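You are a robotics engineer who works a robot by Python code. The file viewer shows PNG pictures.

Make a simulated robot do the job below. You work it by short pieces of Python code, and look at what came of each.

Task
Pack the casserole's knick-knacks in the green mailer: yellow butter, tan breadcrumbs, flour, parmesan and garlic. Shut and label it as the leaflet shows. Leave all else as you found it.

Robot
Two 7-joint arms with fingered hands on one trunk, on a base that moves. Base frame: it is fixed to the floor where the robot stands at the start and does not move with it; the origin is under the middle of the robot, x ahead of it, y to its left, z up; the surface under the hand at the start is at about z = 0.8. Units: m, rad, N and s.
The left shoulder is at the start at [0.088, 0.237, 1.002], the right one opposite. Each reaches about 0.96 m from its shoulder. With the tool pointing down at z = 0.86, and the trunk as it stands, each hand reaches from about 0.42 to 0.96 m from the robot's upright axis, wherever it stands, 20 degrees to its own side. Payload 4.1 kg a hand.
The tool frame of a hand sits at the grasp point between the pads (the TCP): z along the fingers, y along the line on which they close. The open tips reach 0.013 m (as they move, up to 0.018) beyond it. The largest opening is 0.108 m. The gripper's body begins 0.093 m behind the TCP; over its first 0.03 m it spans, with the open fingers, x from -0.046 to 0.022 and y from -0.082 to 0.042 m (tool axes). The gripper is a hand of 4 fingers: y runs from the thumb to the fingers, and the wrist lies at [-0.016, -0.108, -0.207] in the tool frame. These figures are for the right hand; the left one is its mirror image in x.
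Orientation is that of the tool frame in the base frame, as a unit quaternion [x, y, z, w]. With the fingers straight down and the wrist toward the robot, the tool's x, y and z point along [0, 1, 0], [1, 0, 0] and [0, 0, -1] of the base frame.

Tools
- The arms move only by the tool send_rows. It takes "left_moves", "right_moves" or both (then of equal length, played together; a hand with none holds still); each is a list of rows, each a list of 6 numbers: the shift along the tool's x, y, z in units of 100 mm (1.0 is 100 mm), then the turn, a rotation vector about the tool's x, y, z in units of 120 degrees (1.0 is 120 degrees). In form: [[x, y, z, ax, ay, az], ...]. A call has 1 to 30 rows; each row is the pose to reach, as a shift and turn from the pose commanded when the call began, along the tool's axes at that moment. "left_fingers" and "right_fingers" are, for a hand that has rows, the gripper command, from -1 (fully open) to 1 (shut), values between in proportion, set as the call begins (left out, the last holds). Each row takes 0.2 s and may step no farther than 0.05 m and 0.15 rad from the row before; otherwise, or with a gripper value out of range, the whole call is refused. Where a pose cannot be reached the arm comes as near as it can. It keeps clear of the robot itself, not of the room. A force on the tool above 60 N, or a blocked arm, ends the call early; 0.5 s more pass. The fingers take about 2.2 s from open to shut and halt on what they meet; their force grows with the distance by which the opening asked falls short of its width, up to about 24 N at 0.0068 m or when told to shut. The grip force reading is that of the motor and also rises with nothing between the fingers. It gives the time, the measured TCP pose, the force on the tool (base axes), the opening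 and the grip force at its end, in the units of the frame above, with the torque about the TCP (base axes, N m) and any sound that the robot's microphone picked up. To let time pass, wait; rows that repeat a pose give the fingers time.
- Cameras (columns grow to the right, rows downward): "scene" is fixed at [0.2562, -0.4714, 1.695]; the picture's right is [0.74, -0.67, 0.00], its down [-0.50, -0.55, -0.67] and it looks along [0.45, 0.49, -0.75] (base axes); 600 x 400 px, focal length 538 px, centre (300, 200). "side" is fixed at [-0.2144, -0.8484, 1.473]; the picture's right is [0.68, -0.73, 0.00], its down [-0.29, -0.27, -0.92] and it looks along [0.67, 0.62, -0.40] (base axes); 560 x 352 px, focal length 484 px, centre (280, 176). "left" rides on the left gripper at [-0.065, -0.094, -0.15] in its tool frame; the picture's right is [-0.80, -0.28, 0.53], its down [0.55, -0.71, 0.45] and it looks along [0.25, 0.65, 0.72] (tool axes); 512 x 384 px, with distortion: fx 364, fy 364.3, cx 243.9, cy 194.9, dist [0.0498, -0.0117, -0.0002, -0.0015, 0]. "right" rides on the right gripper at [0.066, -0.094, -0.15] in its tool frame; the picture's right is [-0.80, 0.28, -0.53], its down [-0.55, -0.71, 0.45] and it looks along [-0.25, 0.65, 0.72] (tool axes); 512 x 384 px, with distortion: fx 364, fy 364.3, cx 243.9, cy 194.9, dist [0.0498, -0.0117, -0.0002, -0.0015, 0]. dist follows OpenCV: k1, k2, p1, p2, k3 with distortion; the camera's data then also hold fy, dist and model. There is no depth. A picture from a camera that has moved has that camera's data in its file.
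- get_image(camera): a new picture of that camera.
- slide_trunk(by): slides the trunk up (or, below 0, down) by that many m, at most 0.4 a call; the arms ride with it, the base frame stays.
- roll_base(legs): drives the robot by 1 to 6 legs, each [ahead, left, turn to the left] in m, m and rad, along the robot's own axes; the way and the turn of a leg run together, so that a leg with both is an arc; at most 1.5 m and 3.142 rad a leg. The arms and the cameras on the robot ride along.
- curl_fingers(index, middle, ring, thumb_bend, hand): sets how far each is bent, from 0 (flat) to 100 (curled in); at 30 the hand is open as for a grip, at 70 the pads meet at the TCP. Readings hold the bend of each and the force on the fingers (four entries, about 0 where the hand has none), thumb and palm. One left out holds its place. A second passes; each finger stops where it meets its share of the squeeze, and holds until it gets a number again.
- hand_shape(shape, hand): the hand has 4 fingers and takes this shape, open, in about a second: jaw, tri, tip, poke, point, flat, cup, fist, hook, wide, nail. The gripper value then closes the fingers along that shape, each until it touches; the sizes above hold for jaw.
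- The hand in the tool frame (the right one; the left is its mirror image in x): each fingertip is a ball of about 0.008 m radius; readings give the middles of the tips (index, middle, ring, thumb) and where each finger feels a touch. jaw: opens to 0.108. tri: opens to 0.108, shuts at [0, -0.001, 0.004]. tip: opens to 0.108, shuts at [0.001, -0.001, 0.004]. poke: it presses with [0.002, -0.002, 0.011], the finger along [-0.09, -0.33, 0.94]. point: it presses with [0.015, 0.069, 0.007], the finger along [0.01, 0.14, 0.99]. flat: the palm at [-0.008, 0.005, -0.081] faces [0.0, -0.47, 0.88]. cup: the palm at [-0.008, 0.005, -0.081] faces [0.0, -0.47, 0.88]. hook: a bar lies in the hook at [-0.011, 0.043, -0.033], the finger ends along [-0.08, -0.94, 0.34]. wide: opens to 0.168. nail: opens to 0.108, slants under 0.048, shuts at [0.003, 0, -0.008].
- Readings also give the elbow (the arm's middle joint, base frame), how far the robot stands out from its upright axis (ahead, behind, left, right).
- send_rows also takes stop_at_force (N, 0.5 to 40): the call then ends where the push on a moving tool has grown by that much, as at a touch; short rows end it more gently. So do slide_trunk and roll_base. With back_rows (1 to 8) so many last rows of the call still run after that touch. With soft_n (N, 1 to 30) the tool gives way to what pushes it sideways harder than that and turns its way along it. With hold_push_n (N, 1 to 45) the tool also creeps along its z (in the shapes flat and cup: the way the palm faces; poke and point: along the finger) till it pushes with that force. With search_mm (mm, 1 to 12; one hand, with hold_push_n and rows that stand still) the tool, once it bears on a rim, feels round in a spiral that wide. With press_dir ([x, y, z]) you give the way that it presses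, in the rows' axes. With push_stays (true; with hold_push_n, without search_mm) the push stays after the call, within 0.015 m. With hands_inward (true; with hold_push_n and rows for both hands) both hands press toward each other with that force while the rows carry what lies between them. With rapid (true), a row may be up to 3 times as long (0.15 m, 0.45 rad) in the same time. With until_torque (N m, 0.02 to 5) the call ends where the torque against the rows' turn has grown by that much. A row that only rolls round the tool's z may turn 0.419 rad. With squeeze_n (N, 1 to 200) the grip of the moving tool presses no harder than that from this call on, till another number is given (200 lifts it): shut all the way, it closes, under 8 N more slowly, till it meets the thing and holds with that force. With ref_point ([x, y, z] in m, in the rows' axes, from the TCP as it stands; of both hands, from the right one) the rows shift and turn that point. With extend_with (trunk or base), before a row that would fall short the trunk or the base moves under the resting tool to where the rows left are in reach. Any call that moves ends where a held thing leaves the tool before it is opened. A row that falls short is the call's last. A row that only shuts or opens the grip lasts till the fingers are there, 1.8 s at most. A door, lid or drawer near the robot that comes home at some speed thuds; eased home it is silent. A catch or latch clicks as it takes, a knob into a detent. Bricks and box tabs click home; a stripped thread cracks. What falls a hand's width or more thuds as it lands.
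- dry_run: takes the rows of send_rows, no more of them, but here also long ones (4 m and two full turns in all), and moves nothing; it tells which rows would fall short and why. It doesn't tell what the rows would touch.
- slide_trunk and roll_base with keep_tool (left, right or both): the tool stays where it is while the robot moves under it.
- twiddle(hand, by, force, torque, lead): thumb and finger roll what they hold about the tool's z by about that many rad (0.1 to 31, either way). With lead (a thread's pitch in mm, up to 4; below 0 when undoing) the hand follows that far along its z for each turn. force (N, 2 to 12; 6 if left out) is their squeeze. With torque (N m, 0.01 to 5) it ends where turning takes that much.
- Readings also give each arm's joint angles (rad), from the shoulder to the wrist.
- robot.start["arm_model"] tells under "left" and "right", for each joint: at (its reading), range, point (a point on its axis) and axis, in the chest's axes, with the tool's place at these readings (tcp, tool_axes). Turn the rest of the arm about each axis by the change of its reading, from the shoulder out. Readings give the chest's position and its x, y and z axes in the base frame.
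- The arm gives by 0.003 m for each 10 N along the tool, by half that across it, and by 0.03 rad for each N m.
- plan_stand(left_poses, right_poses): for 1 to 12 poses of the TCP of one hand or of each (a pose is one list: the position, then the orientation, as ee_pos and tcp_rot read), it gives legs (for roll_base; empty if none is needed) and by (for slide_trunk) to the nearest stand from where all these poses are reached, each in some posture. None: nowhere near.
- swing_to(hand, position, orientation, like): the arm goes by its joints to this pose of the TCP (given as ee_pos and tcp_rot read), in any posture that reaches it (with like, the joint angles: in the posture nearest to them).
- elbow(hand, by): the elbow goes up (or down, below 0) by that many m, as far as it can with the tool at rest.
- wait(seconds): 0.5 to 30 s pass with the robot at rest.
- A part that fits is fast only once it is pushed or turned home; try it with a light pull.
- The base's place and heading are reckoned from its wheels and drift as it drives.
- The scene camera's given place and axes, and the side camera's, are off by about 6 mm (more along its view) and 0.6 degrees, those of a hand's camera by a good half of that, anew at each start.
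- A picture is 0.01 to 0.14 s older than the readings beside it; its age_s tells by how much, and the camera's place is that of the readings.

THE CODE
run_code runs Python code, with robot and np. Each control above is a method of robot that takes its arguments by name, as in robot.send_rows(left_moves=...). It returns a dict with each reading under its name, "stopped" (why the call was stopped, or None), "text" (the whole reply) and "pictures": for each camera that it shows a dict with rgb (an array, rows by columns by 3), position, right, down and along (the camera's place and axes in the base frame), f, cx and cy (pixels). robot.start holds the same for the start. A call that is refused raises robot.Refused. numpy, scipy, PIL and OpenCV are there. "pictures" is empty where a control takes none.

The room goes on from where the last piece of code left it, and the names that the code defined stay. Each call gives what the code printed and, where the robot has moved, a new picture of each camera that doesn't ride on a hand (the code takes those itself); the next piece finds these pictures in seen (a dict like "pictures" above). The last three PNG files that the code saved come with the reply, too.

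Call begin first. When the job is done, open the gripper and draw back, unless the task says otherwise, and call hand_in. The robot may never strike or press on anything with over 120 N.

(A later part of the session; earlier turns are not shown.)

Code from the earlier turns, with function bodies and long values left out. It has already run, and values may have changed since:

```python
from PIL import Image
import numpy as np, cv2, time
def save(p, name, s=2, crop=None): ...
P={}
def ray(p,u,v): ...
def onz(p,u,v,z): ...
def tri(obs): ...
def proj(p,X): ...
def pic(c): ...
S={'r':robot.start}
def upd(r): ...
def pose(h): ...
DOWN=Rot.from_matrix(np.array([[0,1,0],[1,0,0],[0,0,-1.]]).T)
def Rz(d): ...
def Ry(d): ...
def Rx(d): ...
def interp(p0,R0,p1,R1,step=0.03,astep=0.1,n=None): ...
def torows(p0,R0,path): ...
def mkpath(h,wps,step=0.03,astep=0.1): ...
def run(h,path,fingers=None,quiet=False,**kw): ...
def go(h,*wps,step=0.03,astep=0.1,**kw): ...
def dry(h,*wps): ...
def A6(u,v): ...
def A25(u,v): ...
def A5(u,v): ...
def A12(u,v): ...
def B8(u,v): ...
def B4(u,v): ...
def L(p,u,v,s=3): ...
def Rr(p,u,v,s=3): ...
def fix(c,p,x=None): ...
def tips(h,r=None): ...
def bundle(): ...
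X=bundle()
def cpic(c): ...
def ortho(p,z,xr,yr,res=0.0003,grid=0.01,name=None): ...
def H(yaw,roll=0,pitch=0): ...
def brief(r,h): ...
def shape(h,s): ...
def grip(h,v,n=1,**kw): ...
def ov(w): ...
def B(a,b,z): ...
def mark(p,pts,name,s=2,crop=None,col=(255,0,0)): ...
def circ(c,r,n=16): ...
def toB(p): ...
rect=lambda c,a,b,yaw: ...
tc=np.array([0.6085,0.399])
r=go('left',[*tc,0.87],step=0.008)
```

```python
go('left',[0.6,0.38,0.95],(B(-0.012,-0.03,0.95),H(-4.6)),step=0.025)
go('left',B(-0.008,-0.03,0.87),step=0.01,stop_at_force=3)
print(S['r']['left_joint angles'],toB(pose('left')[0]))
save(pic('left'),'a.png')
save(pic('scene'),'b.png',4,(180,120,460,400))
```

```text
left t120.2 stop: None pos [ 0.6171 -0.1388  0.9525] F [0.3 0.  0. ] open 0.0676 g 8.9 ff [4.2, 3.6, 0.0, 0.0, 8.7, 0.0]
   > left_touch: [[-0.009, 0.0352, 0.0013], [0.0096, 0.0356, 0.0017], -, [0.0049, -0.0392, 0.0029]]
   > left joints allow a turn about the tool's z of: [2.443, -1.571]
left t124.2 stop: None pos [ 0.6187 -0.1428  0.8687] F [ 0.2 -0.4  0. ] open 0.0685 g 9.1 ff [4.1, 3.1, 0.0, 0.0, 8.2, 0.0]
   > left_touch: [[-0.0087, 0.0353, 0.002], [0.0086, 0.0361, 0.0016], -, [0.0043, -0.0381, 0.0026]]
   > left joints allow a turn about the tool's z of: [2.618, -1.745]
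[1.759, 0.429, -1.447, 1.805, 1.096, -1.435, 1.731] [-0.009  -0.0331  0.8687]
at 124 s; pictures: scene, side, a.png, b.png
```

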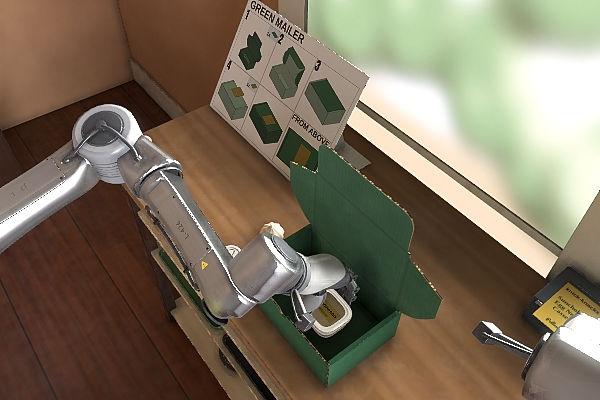

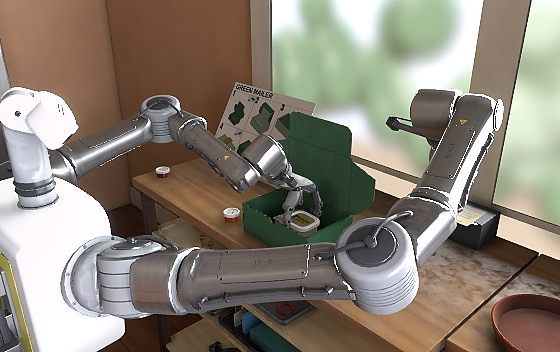

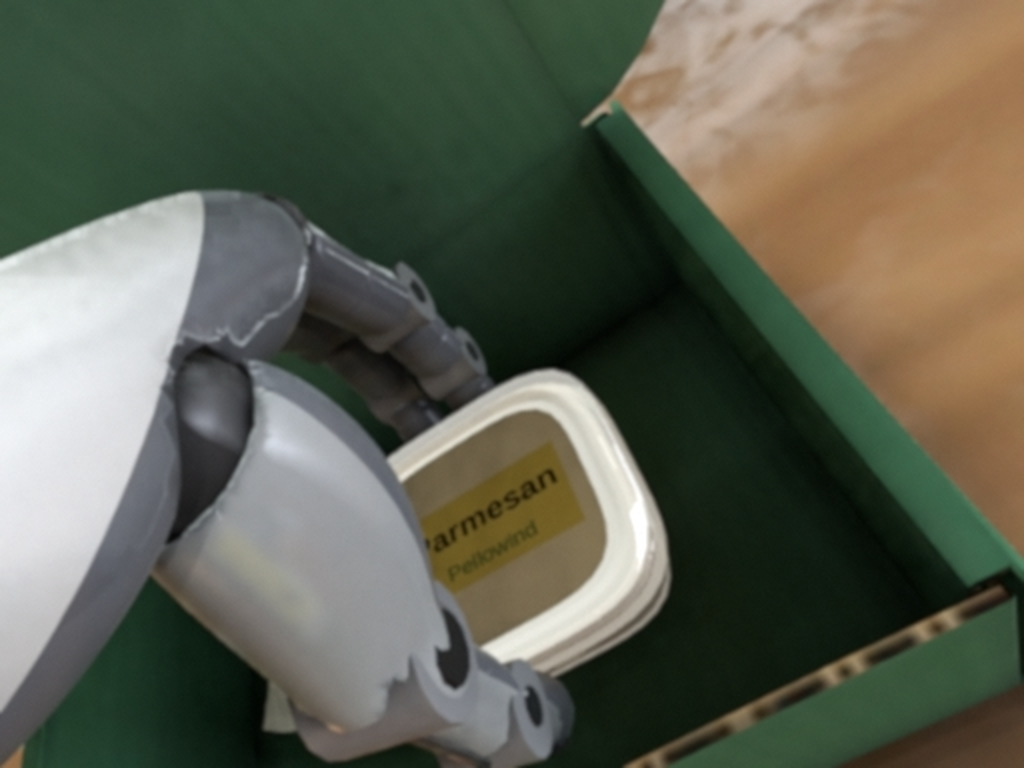

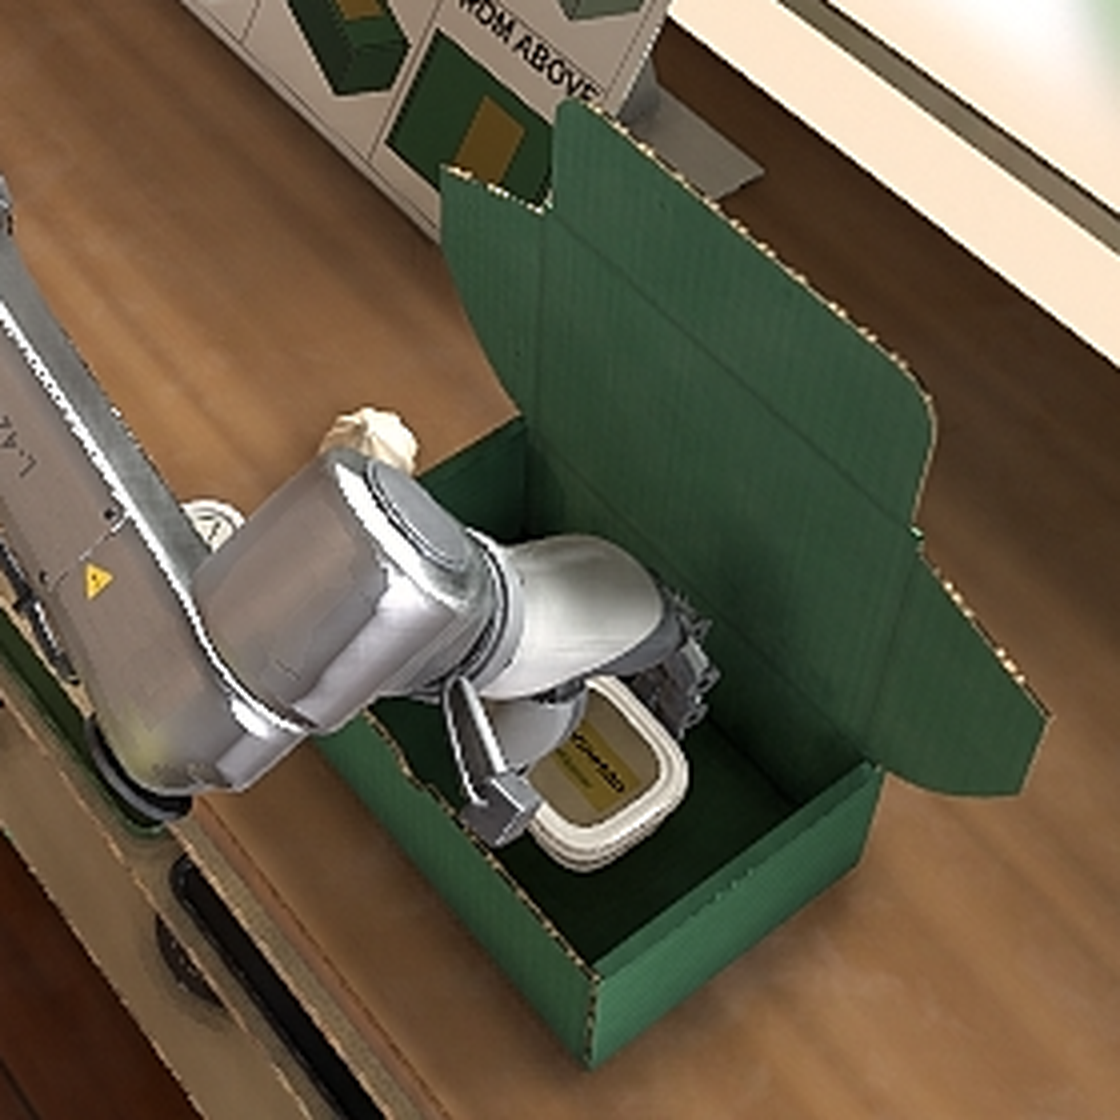

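```python
go('left',(B(-0.009,-0.029,0.845),H(-4.6)),B(-0.009,-0.029,0.824),step=0.005,stop_at_force=3)
print(toB(pose('left')[0]))
grip('left',ov(0.083),n=3)
save(pic('left'),'a.png')
go('left',B(-0.007,-0.029,0.87),B(-0.012,-0.029,0.95),step=0.012)
go('left',([0.60,0.12,0.96],H(-60,5)))
save(pic('scene'),'b.png',6,(230,200,420,390))
```

```text
left t126.9 stop: stopped in row 10 (left hand): the force on the tool changed by as much as was asked; the commanded pose now lies on the row's line, as far along as the tool got pos [ 0.6186 -0.1349  0.8287] F [0.1 0.5 0.7] open 0.0667 g 8.6 ff [4.1, 2.6, 0.0, 0.0, 7.5, 0.0]
   > left_touch: [[-0.0092, 0.0366, -0.0012], [0.009, 0.0374, -0.0022], -, [0.0038, -0.0363, 0.0007]]
   > left joints allow a turn about the tool's z of: [2.793, -1.92]
   > stopped in row 10 (left hand): the force on the tool changed by as much as was asked; the commanded pose now lies on the row's line, as far along as the tool got
  !! off target 0.0060 m 0.006 rad
[-0.0097 -0.0253  0.8287]
left t128.5 stop: None pos [ 0.6187 -0.1349  0.8289] F [ 0.2 -0.1 -0.6] open 0.0853 g 0.0 ff [0.1, 0.0, 0.1, 0.1, 0.1, 0.1]
   > left_mean force: [0.17, -0.07, -0.21]
   > right_mean force: [0.03, -0.09, -0.18]
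   > left joints allow a turn about the tool's z of: [2.793, -1.92]
left t131.1 stop: None pos [ 0.615  -0.1411  0.9499] F [-0.2  0.1  0.5] open 0.0853 g 0.1 ff [0.1, 0.0, 0.1, 0.0, 0.0, 0.0]
   > left joints allow a turn about the tool's z of: [2.618, -1.571]
left t133.6 stop: None pos [0.603  0.1188 0.9633] F [ 0.3 -0.6 -0.3] open 0.0853 g 0.1 ff [0.0, 0.1, 0.1, 0.0, 0.1, 0.0]
   > left joints allow a turn about the tool's z of: [3.142, -3.491]
  !! off target 0.0046 m 0.001 rad
at 134 s; pictures: scene, side, a.png, b.png
```

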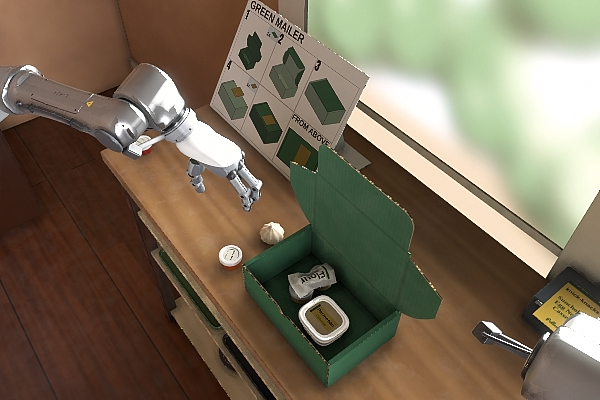

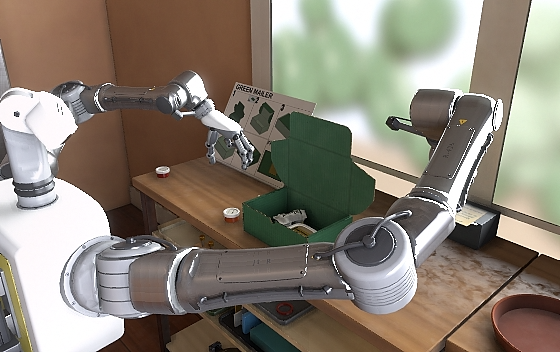

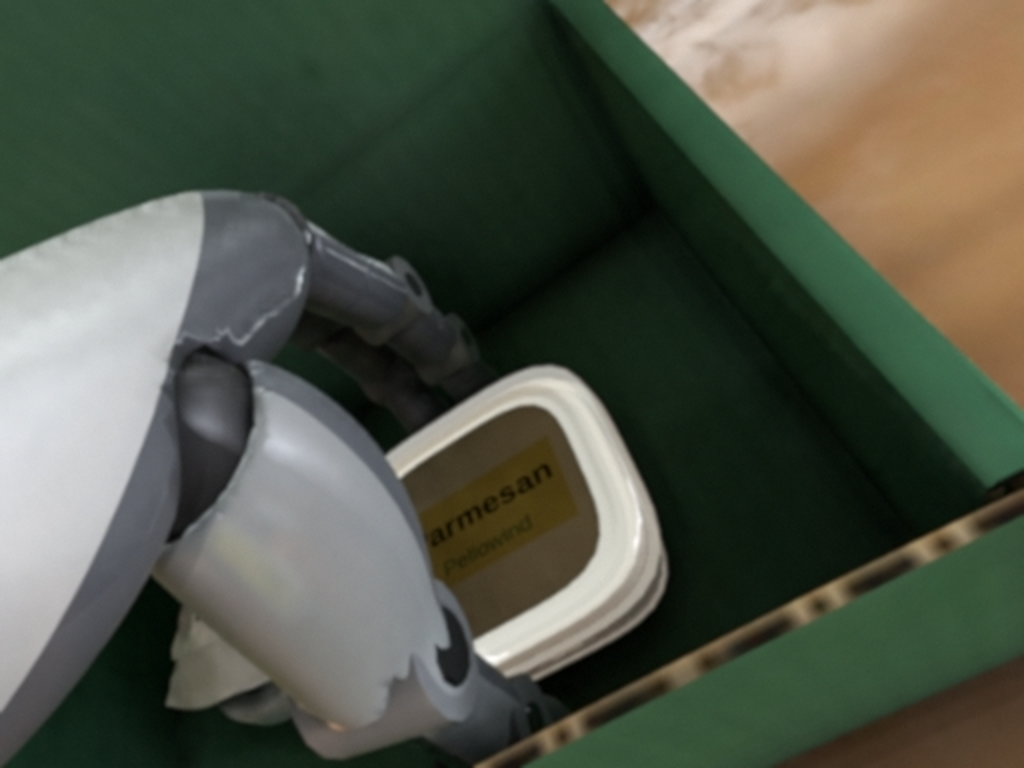

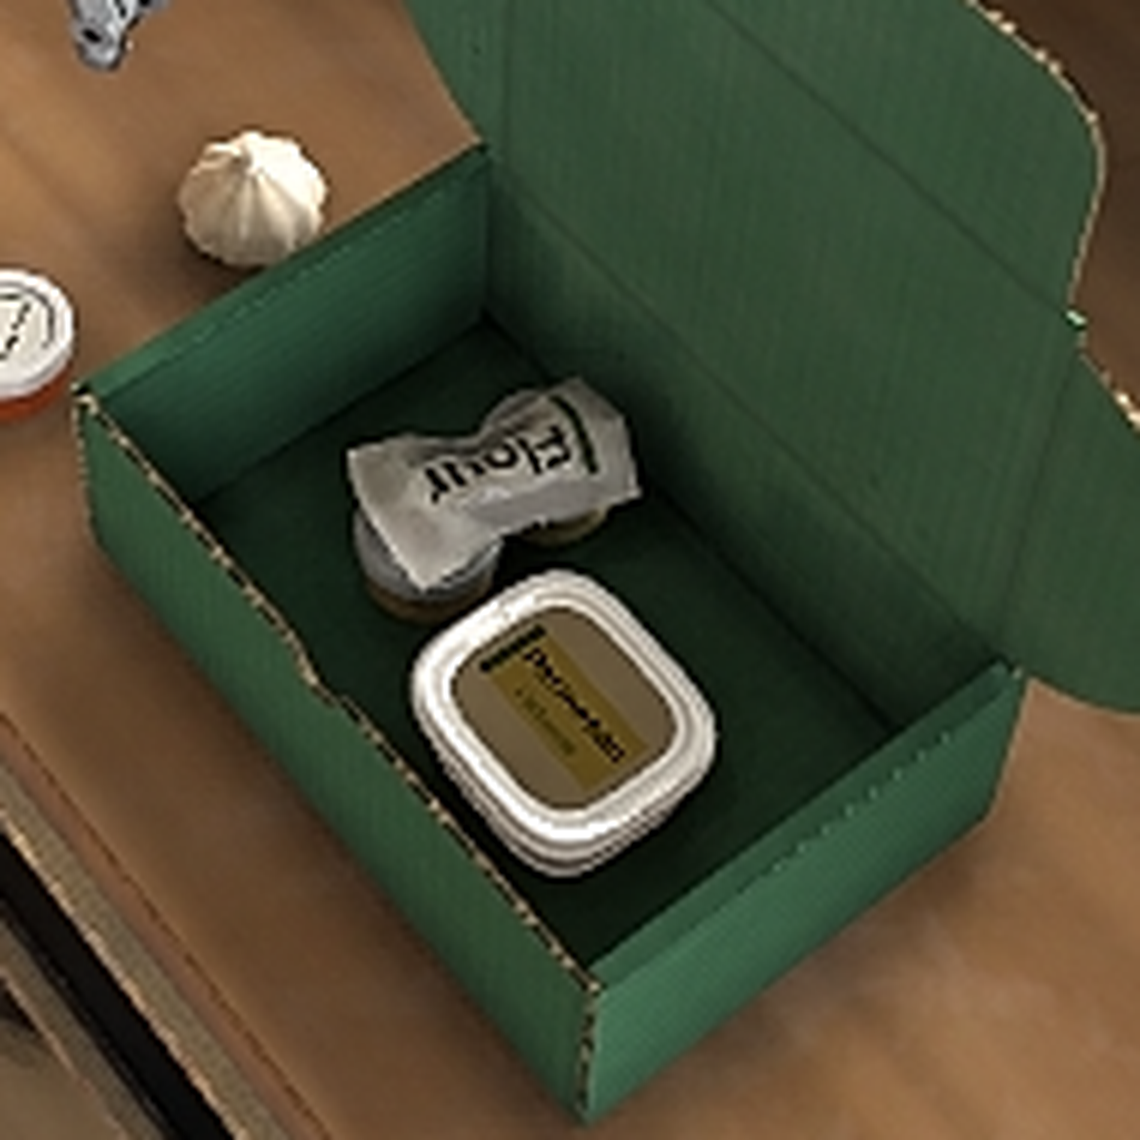

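```python
gc=np.array([0.6825,0.0845])
go('left',([0.65,0.11,0.92],H(-110,14)),[0.675,0.088,0.885],fingers=ov(0.072))
mark(cpic('left'),circ([*gc,0.818],0.025)+[X['garlic']],'a.png')
s_=cpic('scene');print([toB(onz(s_,230+u/6,200+v/6,0.836)) for u,v in [(565,700),(655,650),(480,765)]])
```

```text
left t136.4 stop: None pos [0.6734 0.0895 0.879 ] F [-0.7  0.8  0.5] open 0.0727 g 0.1 ff [0.1, 0.0, 0.0, 0.1, 0.0, 0.0]
   > left joints allow a turn about the tool's z of: [2.269, -3.491]
  !! off target 0.0064 m 0.008 rad
[array([-0.0087, -0.0282,  0.836 ]), array([ 0.0238, -0.0318,  0.836 ]), array([-0.0424, -0.0295,  0.836 ])]
at 136 s; pictures: scene, side, a.png
```

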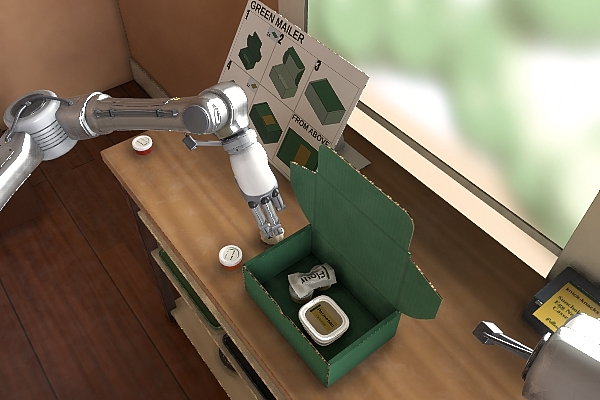

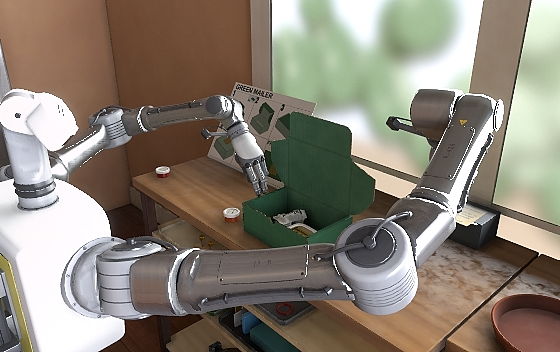

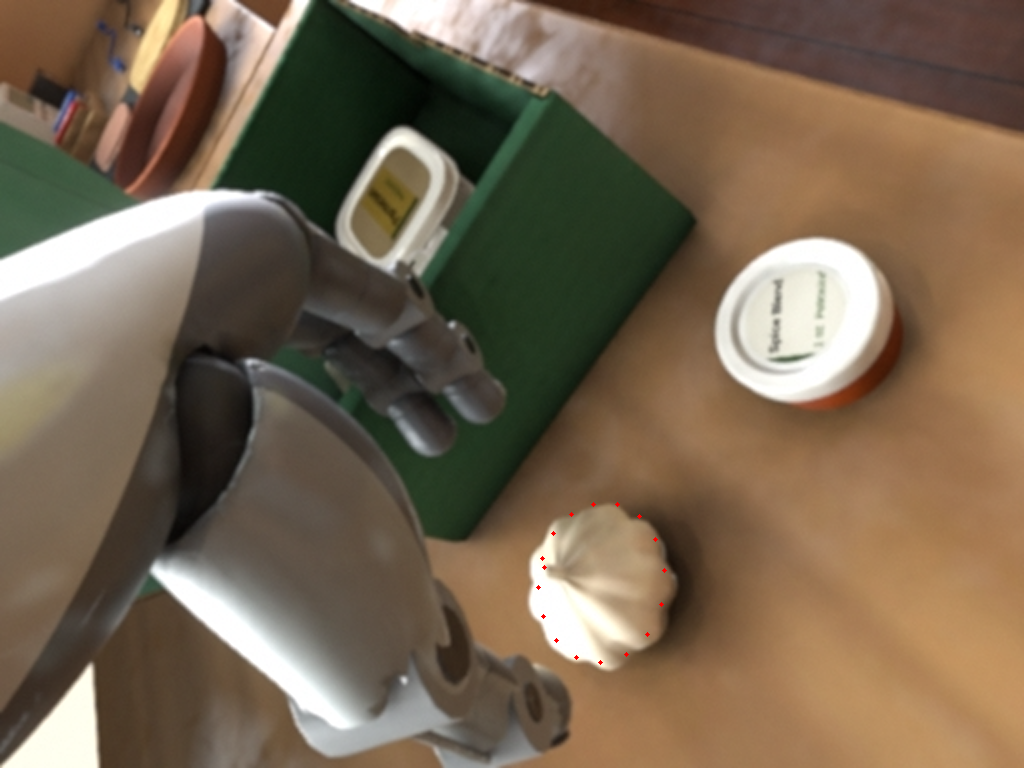

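```python
go('left',([*gc,0.85],H(-110,14)),step=0.01,stop_at_force=3)
go('left',([*gc,0.825],H(-110,14)),step=0.006,stop_at_force=3)
go('left',([*gc,0.818],H(-110,14)),step=0.004,stop_at_force=3)
print(tips('left'))
r=grip('left',1,n=4,squeeze_n=8)
r=go('left',[0.678,0.088,0.86],step=0.008)
save(pic('left'),'a.png')
```

```text
left t138.1 stop: None pos [0.682  0.0835 0.8527] F [-0.1 -0.1  0.6] open 0.0727 g 0.0 ff [0.1, 0.0, 0.0, 0.0, 0.1, 0.1]
   > left joints allow a turn about the tool's z of: [2.269, -3.491]
left t139.5 stop: None pos [0.6818 0.0857 0.825 ] F [-1.8  0.2 -0.2] open 0.0727 g 0.1 ff [0.1, 0.0, 0.0, 0.0, 0.0, 0.0]
   > left joints allow a turn about the tool's z of: [2.269, -3.491]
left t140.3 stop: None pos [0.6842 0.0841 0.8173] F [0.4 0.5 0.7] open 0.0727 g 0.1 ff [0.0, 0.1, 0.0, 0.0, 0.0, 0.0]
   > left joints allow a turn about the tool's z of: [2.269, -3.491]
[[0.6614 0.0457 0.8099]
 [0.678  0.0394 0.815 ]
 [0.699  0.0875 0.8816]
 [0.704  0.1227 0.8148]]
left t143.0 stop: None pos [0.6841 0.0839 0.8174] F [ 0.2  0.  -0.4] open 0.0428 g 7.8 ff [3.8, 4.0, 0.0, 0.1, 7.6, 0.1]
   > left_mean force: [-0.02, 0.13, 0.12]
   > left_touch: [[-0.0084, 0.0224, 0.0044], [0.0065, 0.0222, 0.0042], -, [0.0008, -0.0252, 0.0019]]
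   > right_mean force: [0.02, 0.06, 0.14]
   > left joints allow a turn about the tool's z of: [2.269, -3.491]
left t144.7 stop: None pos [0.6768 0.089  0.8634] F [ 0.7 -0.8 -0.6] open 0.0428 g 8.2 ff [3.8, 4.0, 0.0, 0.1, 7.8, 0.0]
   > left_touch: [[-0.0087, 0.0222, 0.0049], [0.006, 0.0221, 0.0046], -, [0.001, -0.0253, 0.0015]]
   > left joints allow a turn about the tool's z of: [2.269, -3.491]
at 145 s; pictures: scene, side, a.png
```

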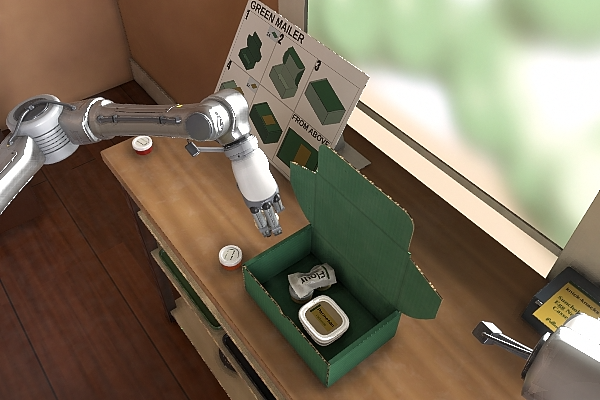

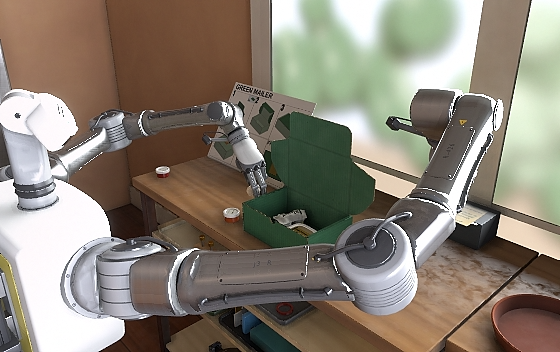

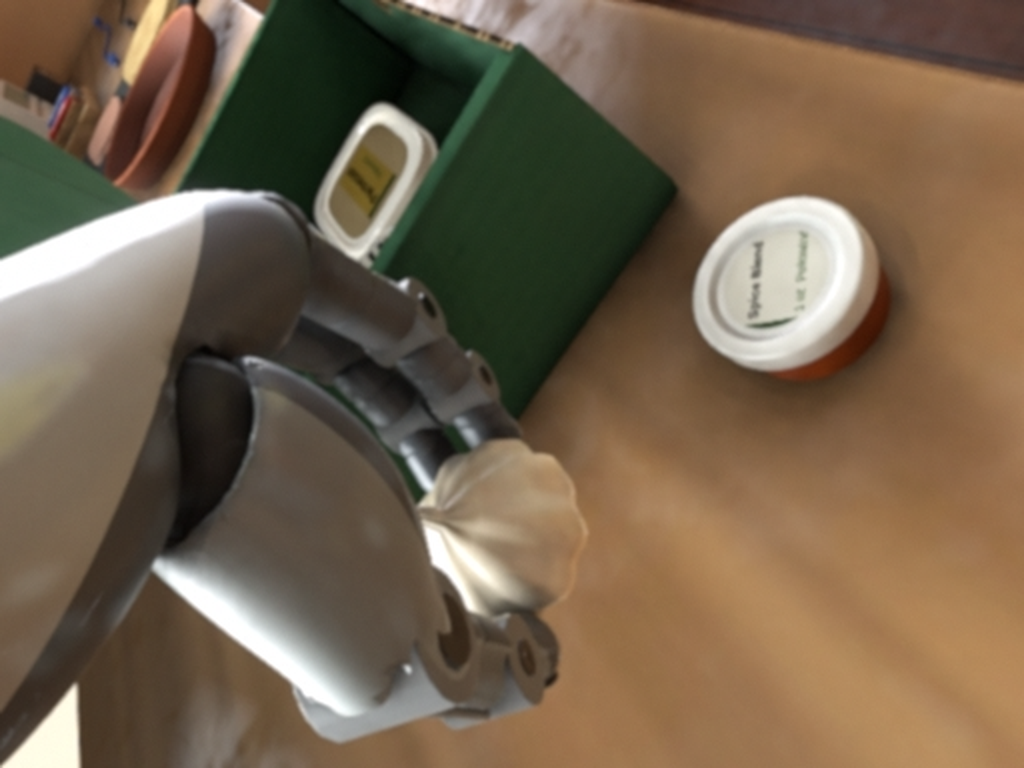

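```python
go('left',[0.65,0.10,0.94],(B(0.0,-0.02,0.95),H(-94.6,16)),step=0.025)
go('left',(B(0.035,-0.04,0.90),H(-94.6,16)),step=0.012,stop_at_force=3)
go('left',(B(0.048,-0.04,0.865),H(-94.6,16)),step=0.008,stop_at_force=2.5)
print(toB(pose('left')[0]))
save(pic('left'),'a.png')
save(pic('scene'),'b.png',6,(230,200,420,390))
```

```text
left t148.0 stop: None pos [ 0.6274 -0.1331  0.9505] F [ 0.4 -0.6 -0.5] open 0.0416 g 8.0 ff [3.9, 4.0, 0.0, 0.1, 7.6, 0.0]
   > left_touch: [[-0.0084, 0.0224, 0.0055], [0.0066, 0.0218, 0.0038], -, [0.0005, -0.0265, 0.0025]]
   > left joints allow a turn about the tool's z of: [2.094, -3.142]
left t151.1 stop: None pos [ 0.6621 -0.1517  0.8976] F [ 0.1 -0.6 -1. ] open 0.0416 g 8.1 ff [4.0, 3.9, 0.1, 0.0, 7.5, 0.1]
   > left_touch: [[-0.009, 0.0225, 0.0055], [0.0068, 0.0217, 0.0041], -, [0.0009, -0.0248, 0.0038]]
   > left joints allow a turn about the tool's z of: [1.222, -3.491]
left t153.1 stop: None pos [ 0.6767 -0.1546  0.8628] F [ 0.   0.1 -0.6] open 0.0421 g 7.7 ff [3.6, 4.0, 0.0, 0.1, 7.7, 0.0]
   > left_touch: [[-0.008, 0.0226, 0.0055], [0.0074, 0.0224, 0.0046], -, [0.0014, -0.0256, 0.0029]]
   > left joints allow a turn about the tool's z of: [1.047, -3.316]
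[ 0.0498 -0.0402  0.8628]
at 153 s; pictures: scene, side, a.png, b.png
```

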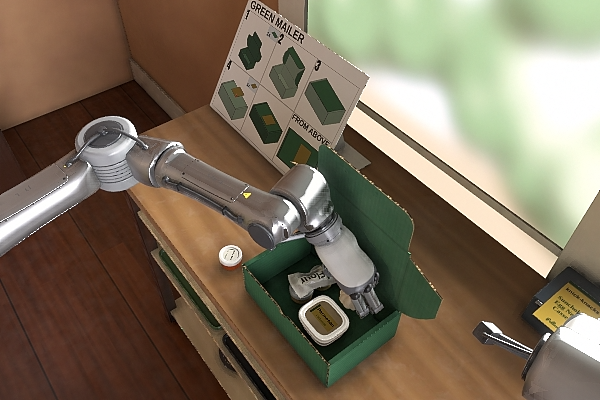

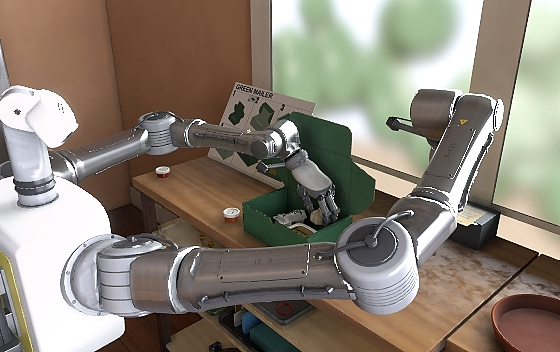

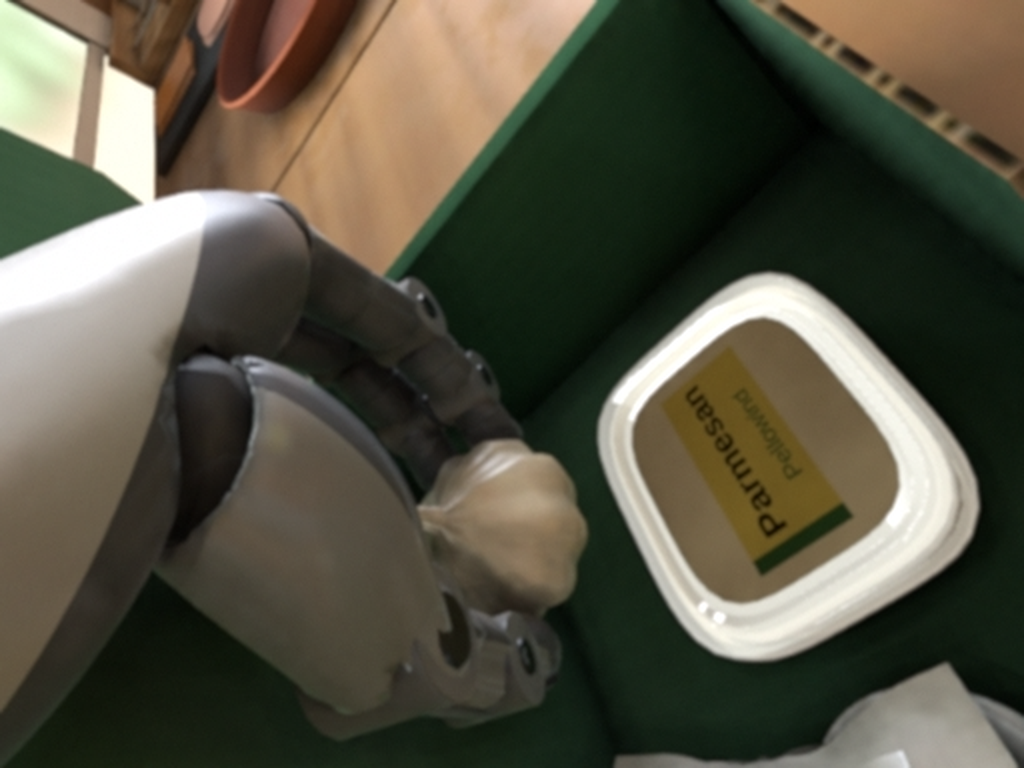

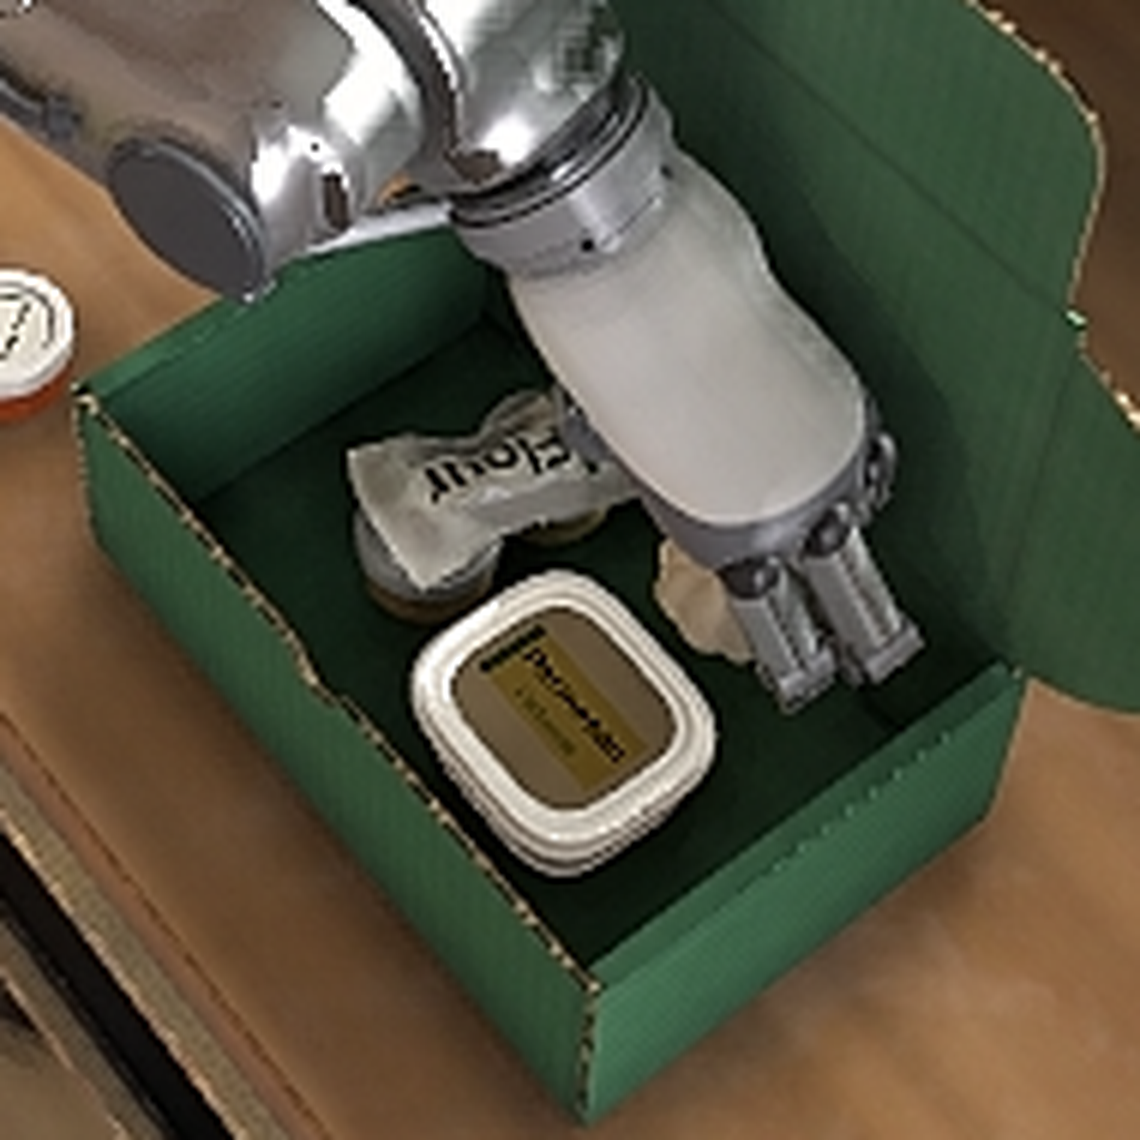

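```python
go('left',(B(0.0495,-0.038,0.84),H(-94.6,16)),step=0.005,stop_at_force=3)
go('left',(B(0.0495,-0.038,0.819),H(-94.6,16)),step=0.004,stop_at_force=3)
print(toB(pose('left')[0]))
save(pic('left'),'a.png')
```

```text
left t154.8 stop: None pos [ 0.6762 -0.1522  0.8405] F [ 0.   1.1 -0.2] open 0.0421 g 8.1 ff [3.7, 4.1, 0.0, 0.0, 7.7, 0.0]
   > left_touch: [[-0.0079, 0.0222, 0.0044], [0.0081, 0.0213, 0.0035], -, [0.0006, -0.0261, 0.0027]]
   > left joints allow a turn about the tool's z of: [1.222, -3.491]
left t156.5 stop: None pos [ 0.6771 -0.1523  0.8219] F [ 0.6 -0.3  0.3] open 0.0421 g 8.1 ff [3.9, 4.3, 0.1, 0.1, 7.8, 0.1]
   > left_touch: [[-0.0078, 0.0222, 0.0045], [0.0074, 0.0214, 0.004], -, [0.0013, -0.0262, 0.0028]]
   > left joints allow a turn about the tool's z of: [1.047, -3.491]
[ 0.05   -0.0379  0.8219]
at 156 s; pictures: scene, side, a.png
```

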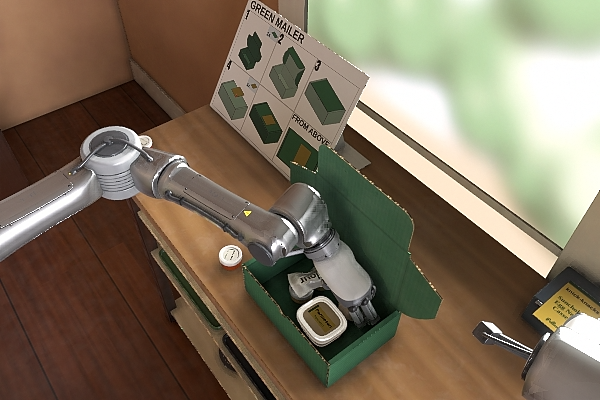

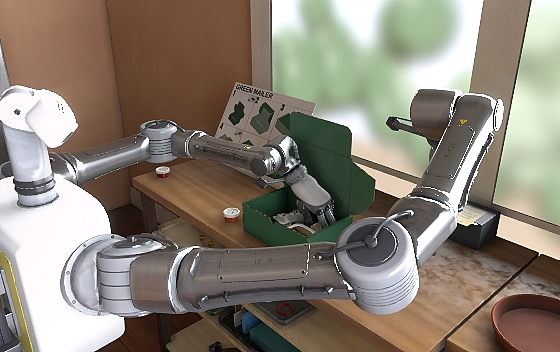

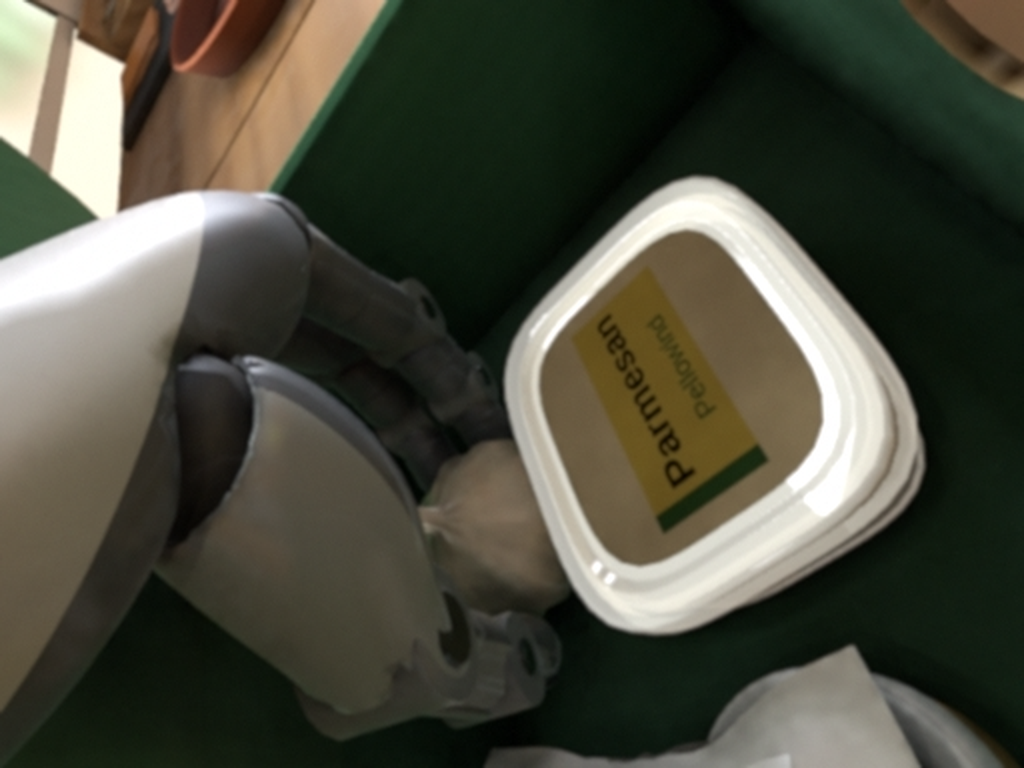

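```python
grip('left',ov(0.06),n=3)
go('left',(B(0.048,-0.038,0.865),H(-94.6,16)),step=0.008,stop_at_force=3)
go('left',B(0.02,-0.03,0.92),B(-0.01,0.0,0.96),step=0.015)
save(pic('left'),'a.png')
go('left',([0.58,0.2,0.98],H(-60,0)))
save(pic('scene'),'b.png',6,(230,200,420,390))
```

```text
left t158.3 stop: None pos [ 0.6766 -0.1522  0.8204] F [-0.6  0.7  1. ] open 0.0592 g 0.2 ff [0.0, 0.0, 0.9, 0.0, 0.0, 0.1]
   > left_mean force: [-0.09, 0.06, 0.28]
   > left_touch: [-, -, [0.0396, 0.0266, -0.0352], -]
   > right_mean force: [0.21, -0.01, -0.1]
   > left joints allow a turn about the tool's z of: [1.047, -3.491]
left t160.7 stop: None pos [ 0.6768 -0.1513  0.8657] F [ 0.2 -0.6 -0.4] open 0.0597 g 0.0 ff [0.0, 0.0, 0.0, 0.1, 0.0, 0.0]
   > left joints allow a turn about the tool's z of: [1.047, -3.491]
left t163.0 stop: None pos [ 0.6185 -0.1088  0.9604] F [ 0.   0.  -0.5] open 0.0597 g 0.1 ff [0.0, 0.0, 0.1, 0.1, 0.0, 0.0]
   > left joints allow a turn about the tool's z of: [2.618, -3.142]
left t165.7 stop: None pos [0.5798 0.2006 0.98  ] F [-0.5  0.7  0. ] open 0.0597 g 0.0 ff [0.0, 0.0, 0.1, 0.0, 0.1, 0.0]
   > left joints allow a turn about the tool's z of: [2.967, -3.491]
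at 166 s; pictures: scene, side, a.png, b.png
```

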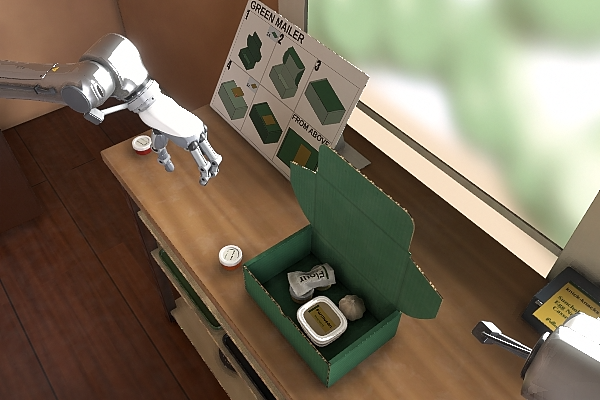

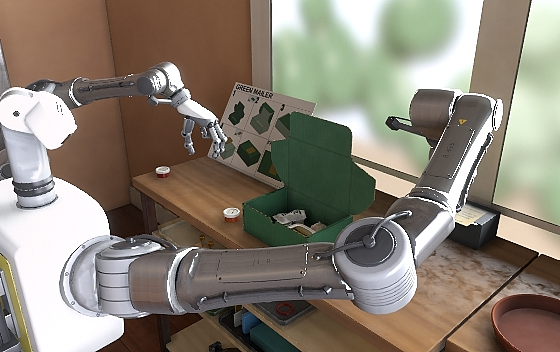

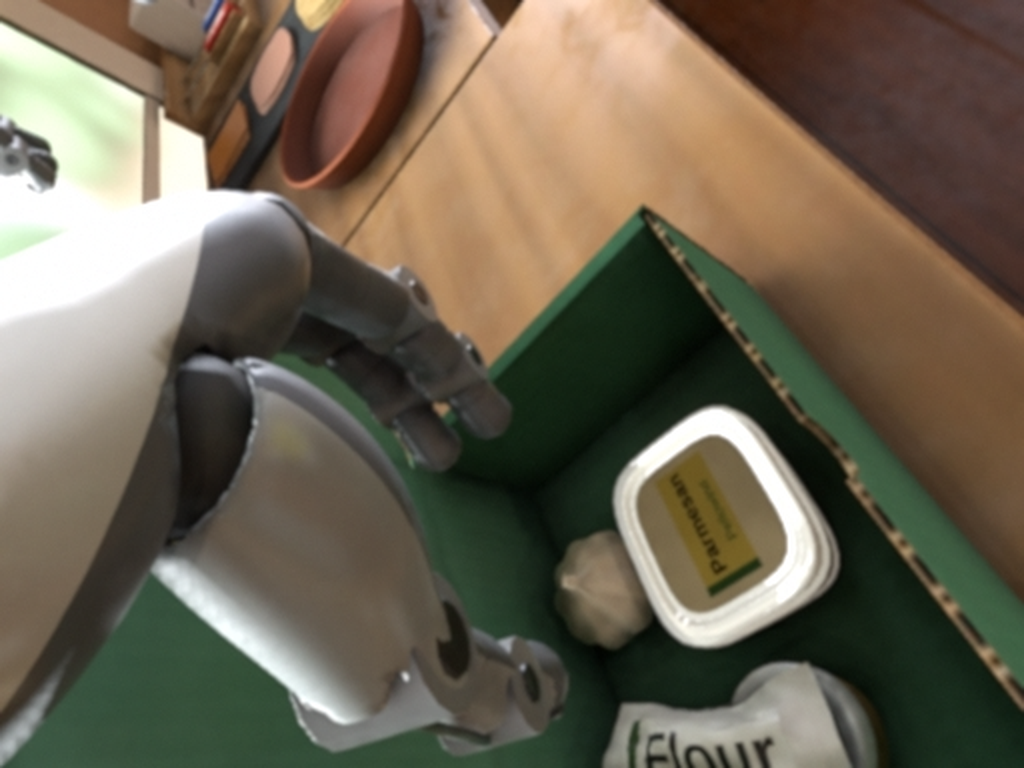

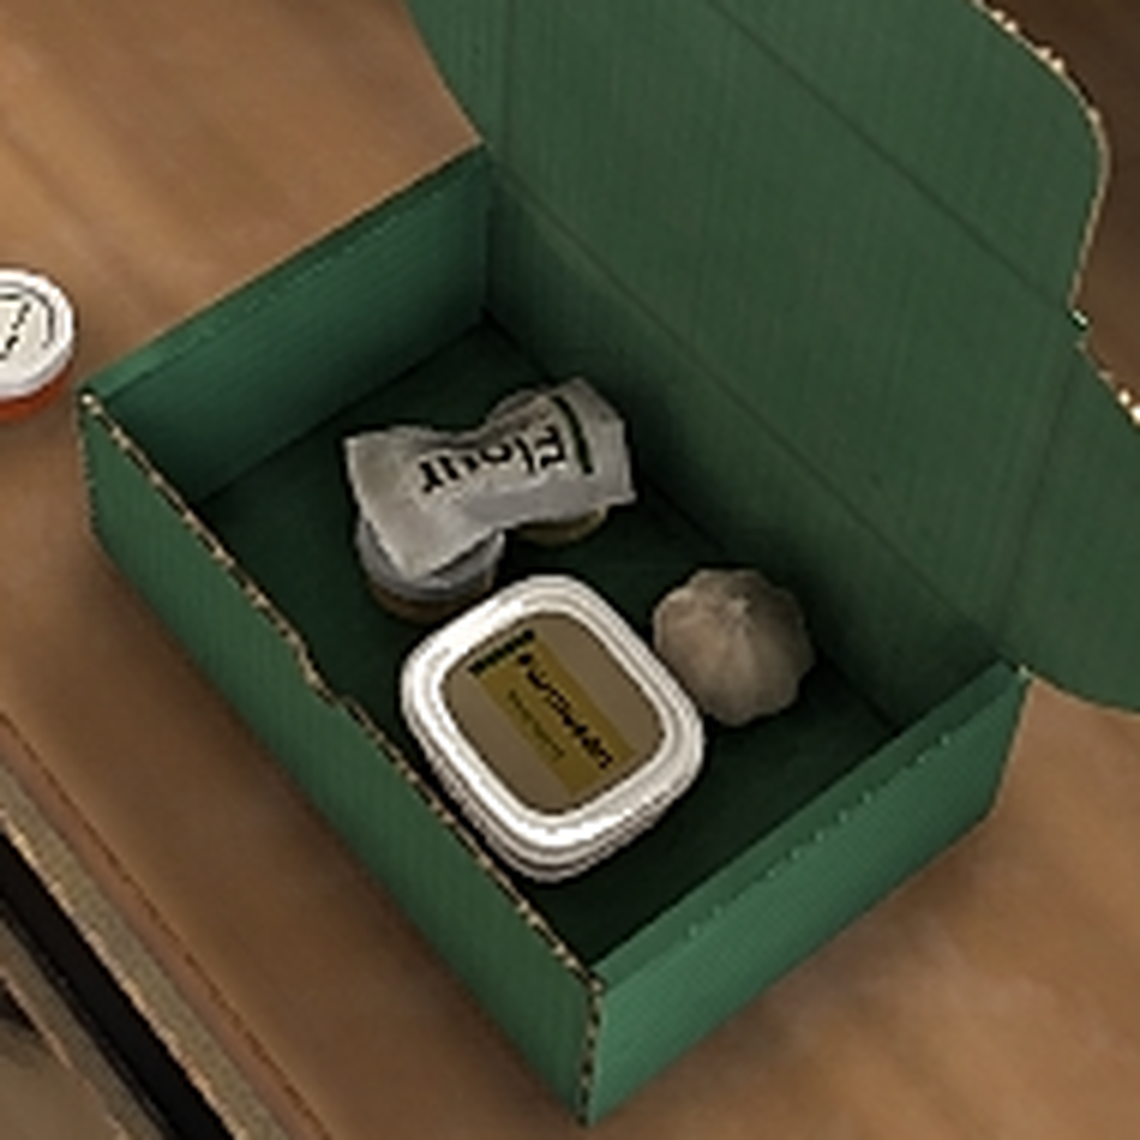

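```python
def rectify(p,O,U,V,ur,vr,res=0.0004,grid=0.02,name=None,gain=1.0):
    us=np.arange(ur[0],ur[1],res);vs=np.arange(vr[1],vr[0],-res)
    G=np.array(O)+us[None,:,None]*np.array(U)+vs[:,None,None]*np.array(V)
    uv=proj(p,G.reshape(-1,3)).reshape(len(vs),len(us),2).astype(np.float32)-0.5
    im=cv2.remap(p['rgb'],uv[...,0],uv[...,1],cv2.INTER_CUBIC);im=np.clip(im*gain,0,255).astype(np.uint8);o=im.copy()
    for u in np.arange(np.ceil(ur[0]/grid)*grid,ur[1],grid):
        j=int(round((u-ur[0])/res));cv2.line(o,(j,0),(j,im.shape[0]),(0,255,255),1)
        for w in(im,o):cv2.putText(w,'%.2f'%u,(j+1,12),0,.4,(255,0,0),1)
    for v in np.arange(np.ceil(vr[0]/grid)*grid,vr[1],grid):
        i=int(round((vr[1]-v)/res));cv2.line(o,(0,i),(im.shape[1],i),(0,255,255),1)
        for w in(im,o):cv2.putText(w,'%.2f'%v,(2,i-2),0,.4,(255,0,0),1)
    im=cv2.addWeighted(im,.75,o,.25,0)
    if name: Image.fromarray(im).save(name)
    return im
for k in ['FLt','FRt','BRt','BLt','lidR','lidL','wingR','wingL','nL','nR']: print(k,toB(X[k]))
rectify(fix('side',P['side2']),B(0.079,0,0.887),Rz(-4.6).apply([0,-1,0]),[0,0,1],(-0.21,0.21),(-0.03,0.26),res=0.0003,name='a.png',gain=1.6)
go('right',([0.52,-0.50,1.10],DOWN))
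r=upd(robot.swing_to(hand='right',position=[0.52,-0.46,1.10],orientation=list(H(30).as_quat()),like=[1.5,1.4,-1.1,2.0,1.45,-1.3,0.7]));brief(r,'right');print(r['right_joint angles'])
```

```text
FLt [-0.0785  0.1237  0.8864]
FRt [-0.0772 -0.1214  0.8856]
BRt [ 0.0801 -0.1233  0.885 ]
BLt [0.0758 0.1217 0.891 ]
lidR [ 0.079  -0.1072  1.0409]
lidL [0.0808 0.1086 1.0421]
wingR [ 0.0808 -0.1847  1.0067]
wingL [0.0824 0.1903 1.0032]
nL [-0.0802  0.0126  0.8922]
nR [-0.0786 -0.0101  0.8905]
right t167.6 stop: None pos [ 0.5198 -0.4967  1.0995] F [-0.5 -1.1  0.3] open 0.1076 g 0.1 ff [0.0, 0.0, 0.0, 0.1, 0.1, 0.0]
   > right joints allow a turn about the tool's z of: [1.047, 0.0]
right t172.4 stop: None pos [ 0.5201 -0.459   1.1004] F [ 0.4  0.6 -0.4] open 0.1076 g 0.0 ff [0.1, 0.0, 0.1, 0.0, 0.0, 0.0]
[1.239, 1.791, -0.571, 1.827, 2.035, -1.438, 0.03]
at 172 s; pictures: scene, side, a.png
```

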